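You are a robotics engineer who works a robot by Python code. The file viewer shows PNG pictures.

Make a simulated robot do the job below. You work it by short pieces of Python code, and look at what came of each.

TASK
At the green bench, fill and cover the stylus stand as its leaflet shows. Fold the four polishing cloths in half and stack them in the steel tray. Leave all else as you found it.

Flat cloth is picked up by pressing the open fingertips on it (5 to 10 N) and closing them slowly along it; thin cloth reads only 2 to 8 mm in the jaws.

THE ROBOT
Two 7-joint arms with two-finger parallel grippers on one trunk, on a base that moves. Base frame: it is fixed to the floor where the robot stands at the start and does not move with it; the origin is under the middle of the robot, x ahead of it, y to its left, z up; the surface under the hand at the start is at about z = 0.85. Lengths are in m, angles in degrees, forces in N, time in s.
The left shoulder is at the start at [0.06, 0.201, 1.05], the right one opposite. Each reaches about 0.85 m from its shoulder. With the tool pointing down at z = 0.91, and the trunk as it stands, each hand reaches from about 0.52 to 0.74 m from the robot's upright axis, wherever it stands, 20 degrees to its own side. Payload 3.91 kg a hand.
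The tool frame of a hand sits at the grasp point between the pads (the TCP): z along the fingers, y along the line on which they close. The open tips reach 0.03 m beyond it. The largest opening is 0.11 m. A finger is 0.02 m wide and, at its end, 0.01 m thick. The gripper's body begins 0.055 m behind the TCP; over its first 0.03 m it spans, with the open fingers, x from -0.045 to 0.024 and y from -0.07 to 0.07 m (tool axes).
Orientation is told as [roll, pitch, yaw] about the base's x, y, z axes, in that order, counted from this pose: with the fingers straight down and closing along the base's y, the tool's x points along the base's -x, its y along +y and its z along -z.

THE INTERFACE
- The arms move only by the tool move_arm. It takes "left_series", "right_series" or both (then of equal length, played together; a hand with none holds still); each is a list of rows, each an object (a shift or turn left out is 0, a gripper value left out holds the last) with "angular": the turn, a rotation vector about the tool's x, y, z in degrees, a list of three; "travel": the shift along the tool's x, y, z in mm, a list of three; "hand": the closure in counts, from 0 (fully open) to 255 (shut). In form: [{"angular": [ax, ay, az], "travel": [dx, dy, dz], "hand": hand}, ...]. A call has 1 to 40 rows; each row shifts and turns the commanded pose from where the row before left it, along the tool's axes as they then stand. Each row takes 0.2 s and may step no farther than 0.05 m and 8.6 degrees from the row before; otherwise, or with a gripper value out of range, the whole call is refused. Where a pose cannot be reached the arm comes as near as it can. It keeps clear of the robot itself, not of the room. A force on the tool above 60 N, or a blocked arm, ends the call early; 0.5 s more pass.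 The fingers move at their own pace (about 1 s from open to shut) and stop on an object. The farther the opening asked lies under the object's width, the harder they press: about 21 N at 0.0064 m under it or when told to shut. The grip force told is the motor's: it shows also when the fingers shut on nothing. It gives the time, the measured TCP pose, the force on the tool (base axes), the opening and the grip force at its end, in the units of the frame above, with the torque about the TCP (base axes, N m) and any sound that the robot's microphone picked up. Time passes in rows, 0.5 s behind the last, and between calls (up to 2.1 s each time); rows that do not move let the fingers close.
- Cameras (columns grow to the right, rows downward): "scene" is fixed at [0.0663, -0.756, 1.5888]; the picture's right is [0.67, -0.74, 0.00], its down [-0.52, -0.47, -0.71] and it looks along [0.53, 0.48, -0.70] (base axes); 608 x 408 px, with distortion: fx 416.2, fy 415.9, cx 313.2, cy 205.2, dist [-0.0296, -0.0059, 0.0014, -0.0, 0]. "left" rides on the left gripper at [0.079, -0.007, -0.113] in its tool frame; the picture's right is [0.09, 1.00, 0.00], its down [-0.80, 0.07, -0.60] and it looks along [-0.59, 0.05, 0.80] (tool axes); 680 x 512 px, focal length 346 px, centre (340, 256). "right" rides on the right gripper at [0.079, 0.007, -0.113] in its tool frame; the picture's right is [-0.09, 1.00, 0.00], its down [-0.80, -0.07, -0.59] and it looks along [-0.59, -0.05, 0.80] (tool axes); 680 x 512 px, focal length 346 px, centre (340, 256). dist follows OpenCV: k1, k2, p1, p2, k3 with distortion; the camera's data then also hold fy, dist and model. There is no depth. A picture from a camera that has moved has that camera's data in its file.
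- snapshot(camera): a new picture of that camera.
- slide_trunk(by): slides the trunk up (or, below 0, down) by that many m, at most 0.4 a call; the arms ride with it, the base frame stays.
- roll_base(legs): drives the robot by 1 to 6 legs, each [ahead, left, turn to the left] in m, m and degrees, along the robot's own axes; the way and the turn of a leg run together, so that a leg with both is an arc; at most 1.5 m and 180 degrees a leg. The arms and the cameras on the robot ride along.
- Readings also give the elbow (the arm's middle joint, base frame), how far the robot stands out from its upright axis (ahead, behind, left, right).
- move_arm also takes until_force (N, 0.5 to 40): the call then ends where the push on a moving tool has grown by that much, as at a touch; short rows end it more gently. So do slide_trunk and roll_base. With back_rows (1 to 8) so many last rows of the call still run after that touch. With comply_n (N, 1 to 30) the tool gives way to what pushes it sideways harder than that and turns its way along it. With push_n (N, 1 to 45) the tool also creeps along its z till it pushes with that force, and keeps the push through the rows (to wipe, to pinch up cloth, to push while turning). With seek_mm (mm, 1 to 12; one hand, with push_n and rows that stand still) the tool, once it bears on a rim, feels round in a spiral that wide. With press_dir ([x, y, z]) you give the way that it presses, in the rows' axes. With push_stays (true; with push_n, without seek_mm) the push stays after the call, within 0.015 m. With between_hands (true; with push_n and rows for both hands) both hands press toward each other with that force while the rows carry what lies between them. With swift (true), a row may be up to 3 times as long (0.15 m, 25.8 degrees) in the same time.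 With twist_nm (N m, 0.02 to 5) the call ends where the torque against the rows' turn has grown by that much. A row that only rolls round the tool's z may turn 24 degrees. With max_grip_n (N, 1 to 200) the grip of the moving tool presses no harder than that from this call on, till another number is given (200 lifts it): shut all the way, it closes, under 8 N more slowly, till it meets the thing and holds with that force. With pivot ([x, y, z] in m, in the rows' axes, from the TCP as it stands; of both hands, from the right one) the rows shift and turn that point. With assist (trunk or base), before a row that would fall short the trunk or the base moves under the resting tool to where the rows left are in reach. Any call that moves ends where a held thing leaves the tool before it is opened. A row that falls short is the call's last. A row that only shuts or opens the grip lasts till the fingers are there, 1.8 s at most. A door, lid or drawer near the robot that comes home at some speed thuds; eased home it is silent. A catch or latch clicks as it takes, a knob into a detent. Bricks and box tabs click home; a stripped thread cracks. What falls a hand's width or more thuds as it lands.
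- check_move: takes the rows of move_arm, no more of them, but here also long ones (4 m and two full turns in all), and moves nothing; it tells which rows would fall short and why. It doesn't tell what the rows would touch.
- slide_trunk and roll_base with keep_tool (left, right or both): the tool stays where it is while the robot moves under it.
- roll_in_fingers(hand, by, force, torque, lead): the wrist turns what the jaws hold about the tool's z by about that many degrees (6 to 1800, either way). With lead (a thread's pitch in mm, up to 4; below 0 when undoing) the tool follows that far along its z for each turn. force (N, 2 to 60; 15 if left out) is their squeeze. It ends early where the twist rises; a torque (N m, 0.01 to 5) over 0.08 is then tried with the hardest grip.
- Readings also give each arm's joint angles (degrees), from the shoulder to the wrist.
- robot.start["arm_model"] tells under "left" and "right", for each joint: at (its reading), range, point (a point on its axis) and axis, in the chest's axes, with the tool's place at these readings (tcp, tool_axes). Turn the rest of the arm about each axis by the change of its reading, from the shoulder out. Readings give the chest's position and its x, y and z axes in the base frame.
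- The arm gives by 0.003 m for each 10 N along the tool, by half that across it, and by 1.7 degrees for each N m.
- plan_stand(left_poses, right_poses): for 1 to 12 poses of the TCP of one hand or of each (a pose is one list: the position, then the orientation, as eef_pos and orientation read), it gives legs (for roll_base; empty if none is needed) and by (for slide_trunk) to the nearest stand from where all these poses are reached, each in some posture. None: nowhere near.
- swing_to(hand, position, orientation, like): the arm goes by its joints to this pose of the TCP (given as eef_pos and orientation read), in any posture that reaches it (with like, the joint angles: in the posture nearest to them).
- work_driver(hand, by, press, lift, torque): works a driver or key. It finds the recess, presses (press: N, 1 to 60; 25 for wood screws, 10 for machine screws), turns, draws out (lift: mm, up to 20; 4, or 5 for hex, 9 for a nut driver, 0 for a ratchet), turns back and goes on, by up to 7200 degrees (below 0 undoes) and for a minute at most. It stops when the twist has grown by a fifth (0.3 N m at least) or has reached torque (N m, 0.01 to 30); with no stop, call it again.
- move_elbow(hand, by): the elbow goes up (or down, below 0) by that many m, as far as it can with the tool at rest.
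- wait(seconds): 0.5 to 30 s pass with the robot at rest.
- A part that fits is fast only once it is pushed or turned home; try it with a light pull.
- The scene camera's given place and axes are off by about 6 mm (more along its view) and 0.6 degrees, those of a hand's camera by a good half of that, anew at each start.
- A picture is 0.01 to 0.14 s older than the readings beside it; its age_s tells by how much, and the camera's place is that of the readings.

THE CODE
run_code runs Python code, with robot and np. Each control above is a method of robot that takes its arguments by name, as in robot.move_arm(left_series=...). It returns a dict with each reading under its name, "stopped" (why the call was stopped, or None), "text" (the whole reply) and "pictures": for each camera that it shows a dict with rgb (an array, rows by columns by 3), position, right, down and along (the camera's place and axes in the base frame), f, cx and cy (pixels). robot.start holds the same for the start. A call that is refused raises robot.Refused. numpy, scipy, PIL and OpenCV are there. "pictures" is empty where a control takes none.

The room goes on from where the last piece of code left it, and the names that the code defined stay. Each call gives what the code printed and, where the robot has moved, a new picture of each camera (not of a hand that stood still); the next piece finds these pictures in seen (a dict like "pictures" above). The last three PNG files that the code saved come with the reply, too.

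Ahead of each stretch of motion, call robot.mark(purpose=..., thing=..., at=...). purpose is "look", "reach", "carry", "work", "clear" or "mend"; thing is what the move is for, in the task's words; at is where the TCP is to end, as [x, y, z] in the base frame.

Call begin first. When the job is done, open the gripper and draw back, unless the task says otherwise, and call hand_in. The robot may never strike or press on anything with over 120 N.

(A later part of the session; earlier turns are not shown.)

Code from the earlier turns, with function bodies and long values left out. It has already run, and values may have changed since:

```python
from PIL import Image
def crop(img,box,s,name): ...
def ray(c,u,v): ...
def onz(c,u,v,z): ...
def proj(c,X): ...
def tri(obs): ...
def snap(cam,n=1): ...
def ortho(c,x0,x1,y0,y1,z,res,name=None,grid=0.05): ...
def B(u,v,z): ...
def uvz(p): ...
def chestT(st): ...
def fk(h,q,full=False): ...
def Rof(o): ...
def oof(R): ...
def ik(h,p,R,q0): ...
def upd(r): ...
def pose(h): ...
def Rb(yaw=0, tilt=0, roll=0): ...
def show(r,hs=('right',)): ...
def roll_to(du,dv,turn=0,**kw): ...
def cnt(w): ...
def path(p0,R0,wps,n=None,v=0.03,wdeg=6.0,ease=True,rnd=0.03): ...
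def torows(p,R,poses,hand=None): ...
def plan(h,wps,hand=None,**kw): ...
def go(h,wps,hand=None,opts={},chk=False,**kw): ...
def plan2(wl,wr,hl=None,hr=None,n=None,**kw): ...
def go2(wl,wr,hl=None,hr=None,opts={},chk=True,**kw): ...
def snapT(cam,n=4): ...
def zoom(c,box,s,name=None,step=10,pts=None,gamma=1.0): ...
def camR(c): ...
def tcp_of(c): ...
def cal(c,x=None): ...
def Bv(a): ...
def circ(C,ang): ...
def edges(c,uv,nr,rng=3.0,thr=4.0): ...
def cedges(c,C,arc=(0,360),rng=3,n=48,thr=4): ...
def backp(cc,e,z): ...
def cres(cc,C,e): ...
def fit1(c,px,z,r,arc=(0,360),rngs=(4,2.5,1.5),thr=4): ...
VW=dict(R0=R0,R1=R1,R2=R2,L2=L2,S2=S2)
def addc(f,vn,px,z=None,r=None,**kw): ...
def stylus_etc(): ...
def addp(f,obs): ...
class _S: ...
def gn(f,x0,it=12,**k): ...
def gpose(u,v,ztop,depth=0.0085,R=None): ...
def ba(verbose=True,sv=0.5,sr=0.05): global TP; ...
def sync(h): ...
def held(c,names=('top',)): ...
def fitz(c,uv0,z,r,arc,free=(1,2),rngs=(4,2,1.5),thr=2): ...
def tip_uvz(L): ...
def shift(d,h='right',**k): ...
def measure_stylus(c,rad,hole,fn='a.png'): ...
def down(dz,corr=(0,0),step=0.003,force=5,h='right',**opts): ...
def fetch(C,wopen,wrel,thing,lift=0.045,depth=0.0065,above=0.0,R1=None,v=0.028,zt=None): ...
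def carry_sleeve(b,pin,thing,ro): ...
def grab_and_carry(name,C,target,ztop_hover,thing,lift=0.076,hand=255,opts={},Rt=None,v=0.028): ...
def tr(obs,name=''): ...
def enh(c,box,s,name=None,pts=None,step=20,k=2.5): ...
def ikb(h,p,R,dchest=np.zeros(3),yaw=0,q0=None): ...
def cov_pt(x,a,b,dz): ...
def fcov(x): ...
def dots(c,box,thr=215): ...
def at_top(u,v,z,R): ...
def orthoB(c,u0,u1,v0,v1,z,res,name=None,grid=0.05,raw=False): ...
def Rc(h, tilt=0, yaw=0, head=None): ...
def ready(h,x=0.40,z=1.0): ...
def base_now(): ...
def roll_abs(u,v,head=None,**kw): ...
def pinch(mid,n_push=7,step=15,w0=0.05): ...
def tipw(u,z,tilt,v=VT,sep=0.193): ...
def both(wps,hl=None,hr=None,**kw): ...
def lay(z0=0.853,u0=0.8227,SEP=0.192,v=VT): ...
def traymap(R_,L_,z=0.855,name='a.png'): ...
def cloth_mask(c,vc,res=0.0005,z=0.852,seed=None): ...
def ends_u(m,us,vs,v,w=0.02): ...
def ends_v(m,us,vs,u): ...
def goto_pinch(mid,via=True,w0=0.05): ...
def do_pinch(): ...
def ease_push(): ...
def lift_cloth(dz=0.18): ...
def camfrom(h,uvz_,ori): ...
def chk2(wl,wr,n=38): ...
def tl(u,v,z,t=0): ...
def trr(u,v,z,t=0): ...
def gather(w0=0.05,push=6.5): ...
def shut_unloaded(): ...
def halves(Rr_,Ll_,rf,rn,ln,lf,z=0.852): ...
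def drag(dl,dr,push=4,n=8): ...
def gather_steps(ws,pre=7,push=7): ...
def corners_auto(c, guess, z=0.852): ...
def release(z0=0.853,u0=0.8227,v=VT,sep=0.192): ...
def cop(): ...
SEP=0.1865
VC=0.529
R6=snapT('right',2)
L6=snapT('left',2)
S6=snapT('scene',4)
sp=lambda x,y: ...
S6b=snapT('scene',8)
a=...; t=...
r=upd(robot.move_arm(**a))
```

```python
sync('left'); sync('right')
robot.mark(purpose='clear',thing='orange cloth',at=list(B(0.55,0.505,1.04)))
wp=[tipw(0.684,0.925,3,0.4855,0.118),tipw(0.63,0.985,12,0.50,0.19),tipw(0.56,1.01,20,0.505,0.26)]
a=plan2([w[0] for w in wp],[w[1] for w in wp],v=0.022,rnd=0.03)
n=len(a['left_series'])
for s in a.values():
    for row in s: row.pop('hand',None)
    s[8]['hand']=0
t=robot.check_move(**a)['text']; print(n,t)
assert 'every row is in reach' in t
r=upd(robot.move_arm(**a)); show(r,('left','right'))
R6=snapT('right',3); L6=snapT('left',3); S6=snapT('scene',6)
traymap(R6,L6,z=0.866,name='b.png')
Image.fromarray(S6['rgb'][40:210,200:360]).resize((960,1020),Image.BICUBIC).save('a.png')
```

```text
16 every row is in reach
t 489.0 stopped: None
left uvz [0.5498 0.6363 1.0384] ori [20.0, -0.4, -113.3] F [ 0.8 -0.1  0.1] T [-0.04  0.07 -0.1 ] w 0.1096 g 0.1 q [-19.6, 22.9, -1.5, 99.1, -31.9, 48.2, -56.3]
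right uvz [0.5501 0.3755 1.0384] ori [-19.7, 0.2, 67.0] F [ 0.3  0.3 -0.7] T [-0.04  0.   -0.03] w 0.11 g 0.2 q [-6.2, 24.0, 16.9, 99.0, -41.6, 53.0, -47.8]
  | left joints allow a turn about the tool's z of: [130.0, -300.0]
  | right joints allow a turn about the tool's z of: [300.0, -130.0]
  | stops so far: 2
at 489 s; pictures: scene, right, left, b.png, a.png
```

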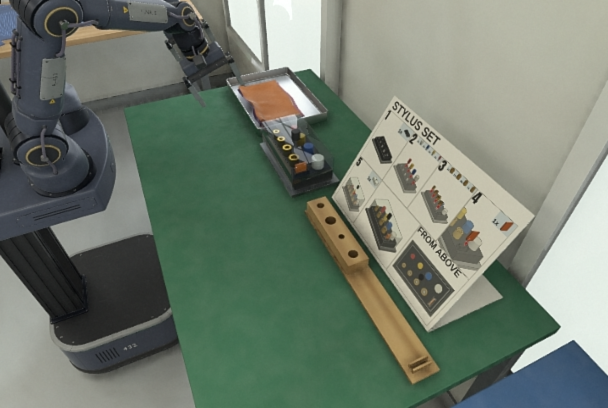

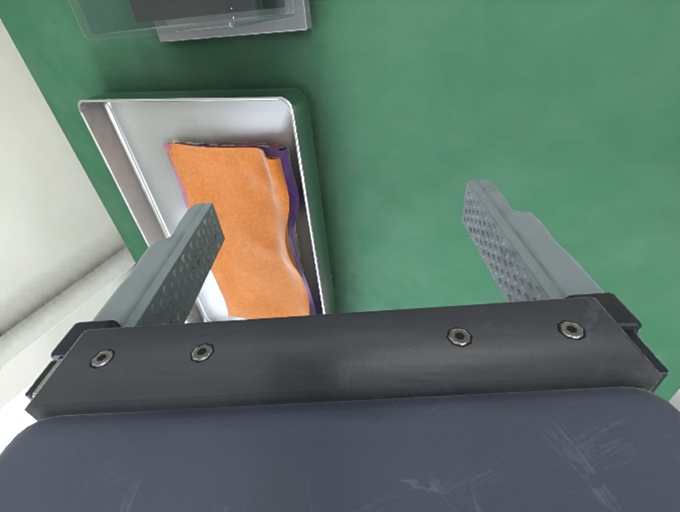

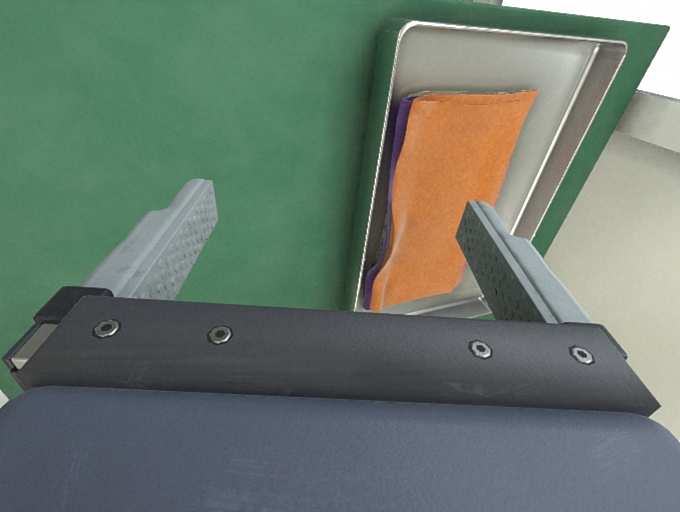

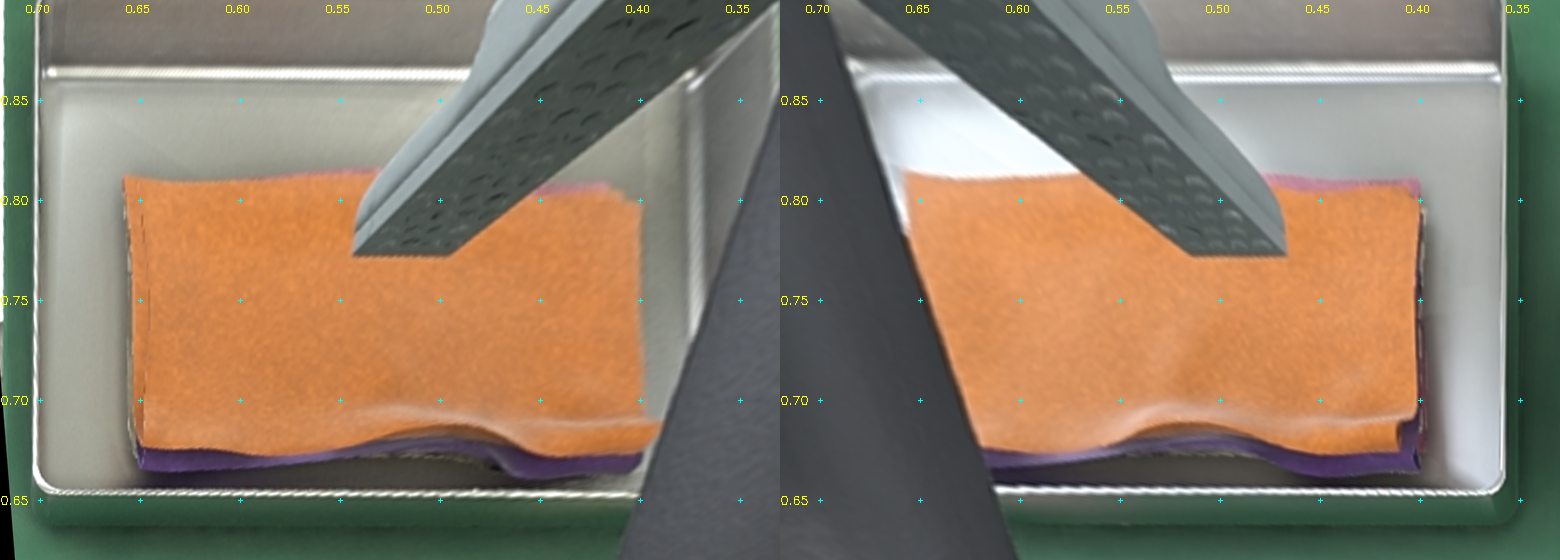

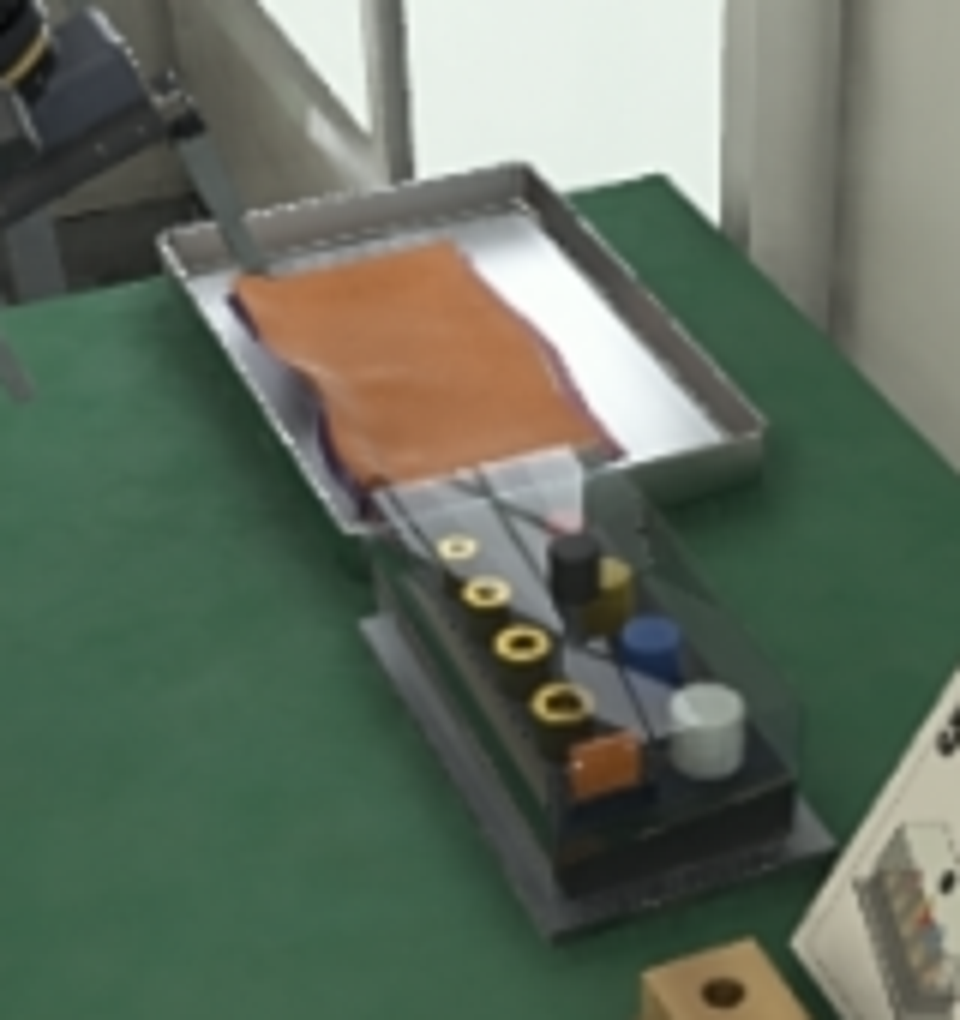

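```python
s0=robot.start['pictures']['scene']['rgb']
Image.fromarray(np.hstack([s0,S6['rgb']])).resize((1824,612),Image.BICUBIC).save('a.png')
Image.fromarray(np.hstack([np.array(Image.fromarray(S6['rgb'][110:205,250:345]).resize((760,760),Image.BICUBIC)),np.array(Image.fromarray(S6['rgb'][90:335,325:540]).resize((667,760),Image.BICUBIC))])).save('b.png')
VW.update(R6=R6,L6=L6,S6=S6)
print(tr({'R6':(281,159),'L6':(372,309)}), tr({'R6':(291,262),'L6':(393,232)}))
```

```text
[670.36 408.79 874.31] 2.1
 [677.16 523.87 879.15] 0.7
[0.67035853 0.40879199 0.87431133] [0.67715711 0.52386721 0.87915183]
at 489 s; pictures: a.png, b.png
```

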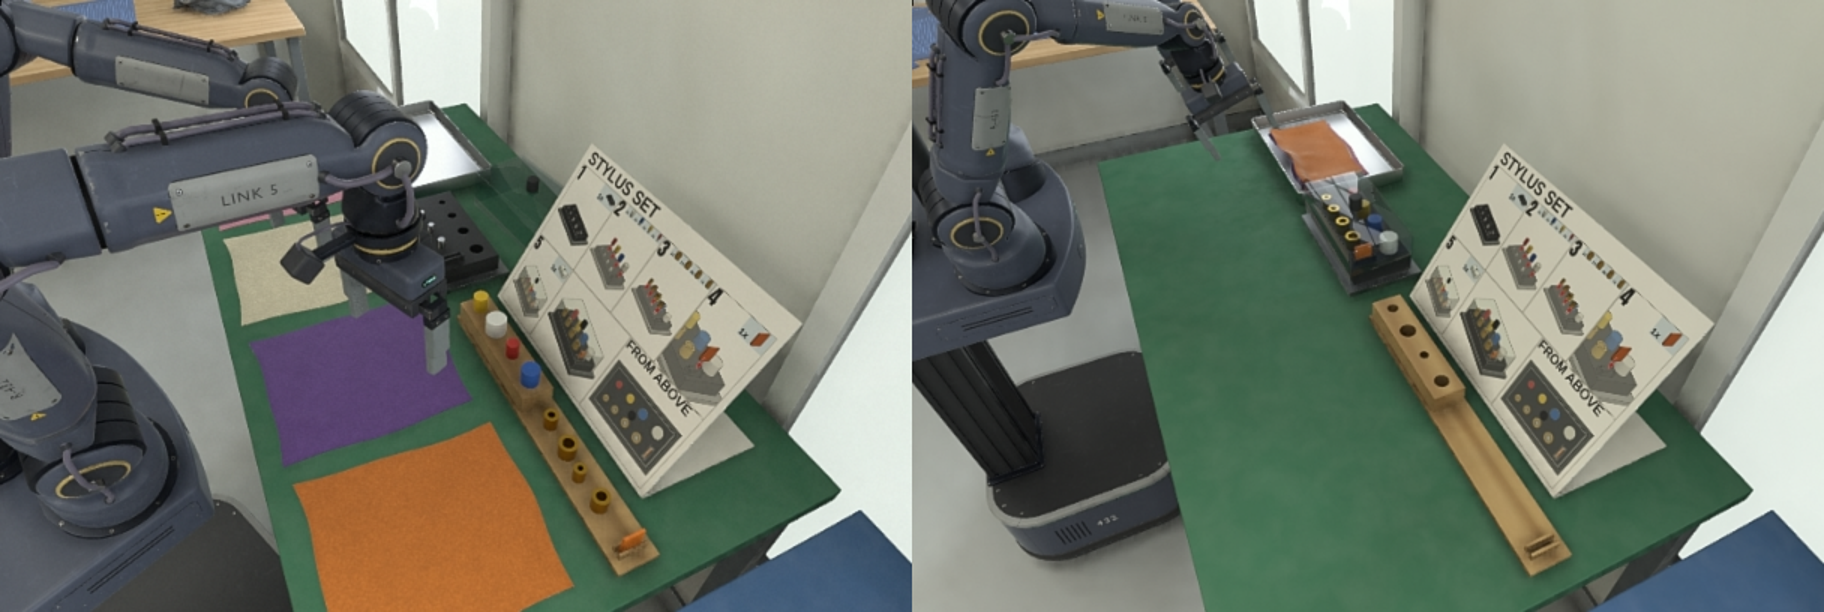

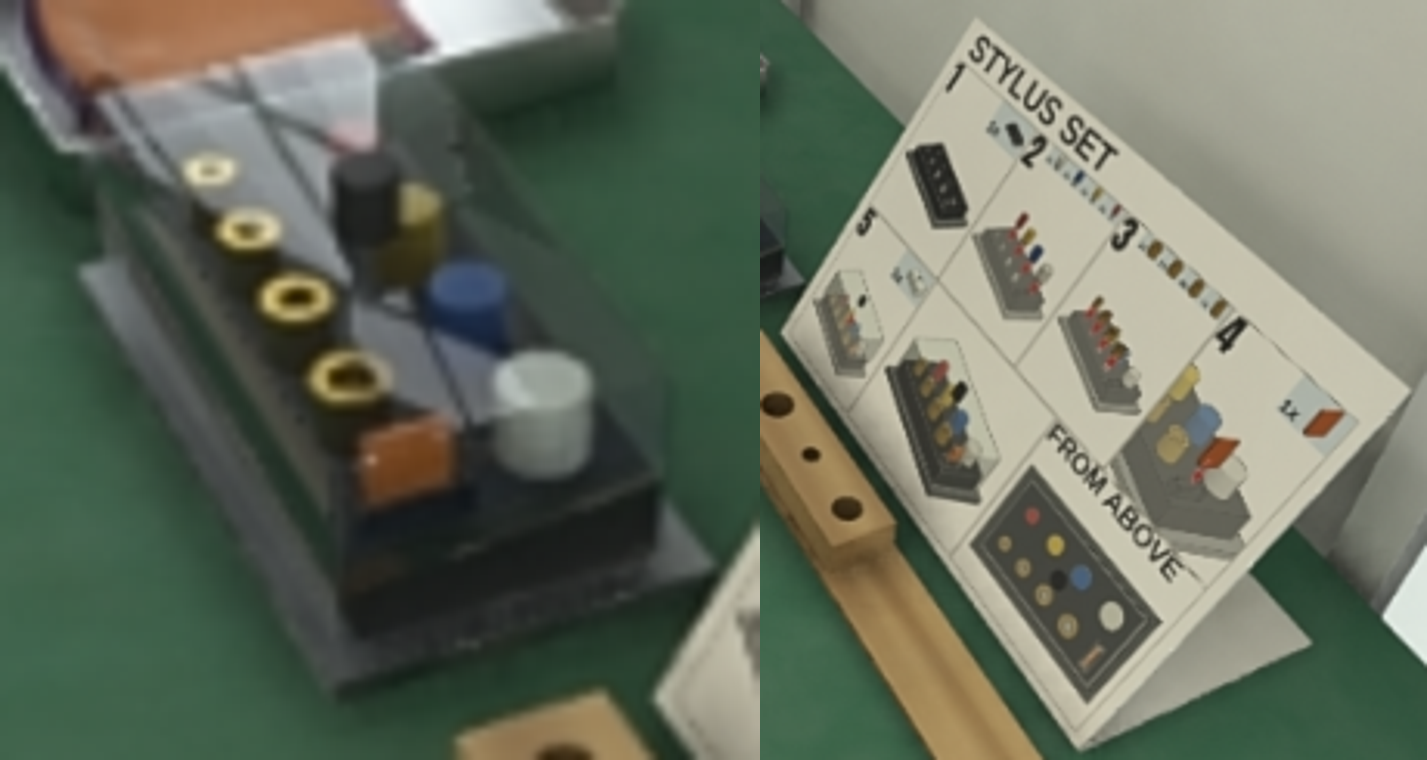

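Request:
hand_in()

```text
Handed in.
```

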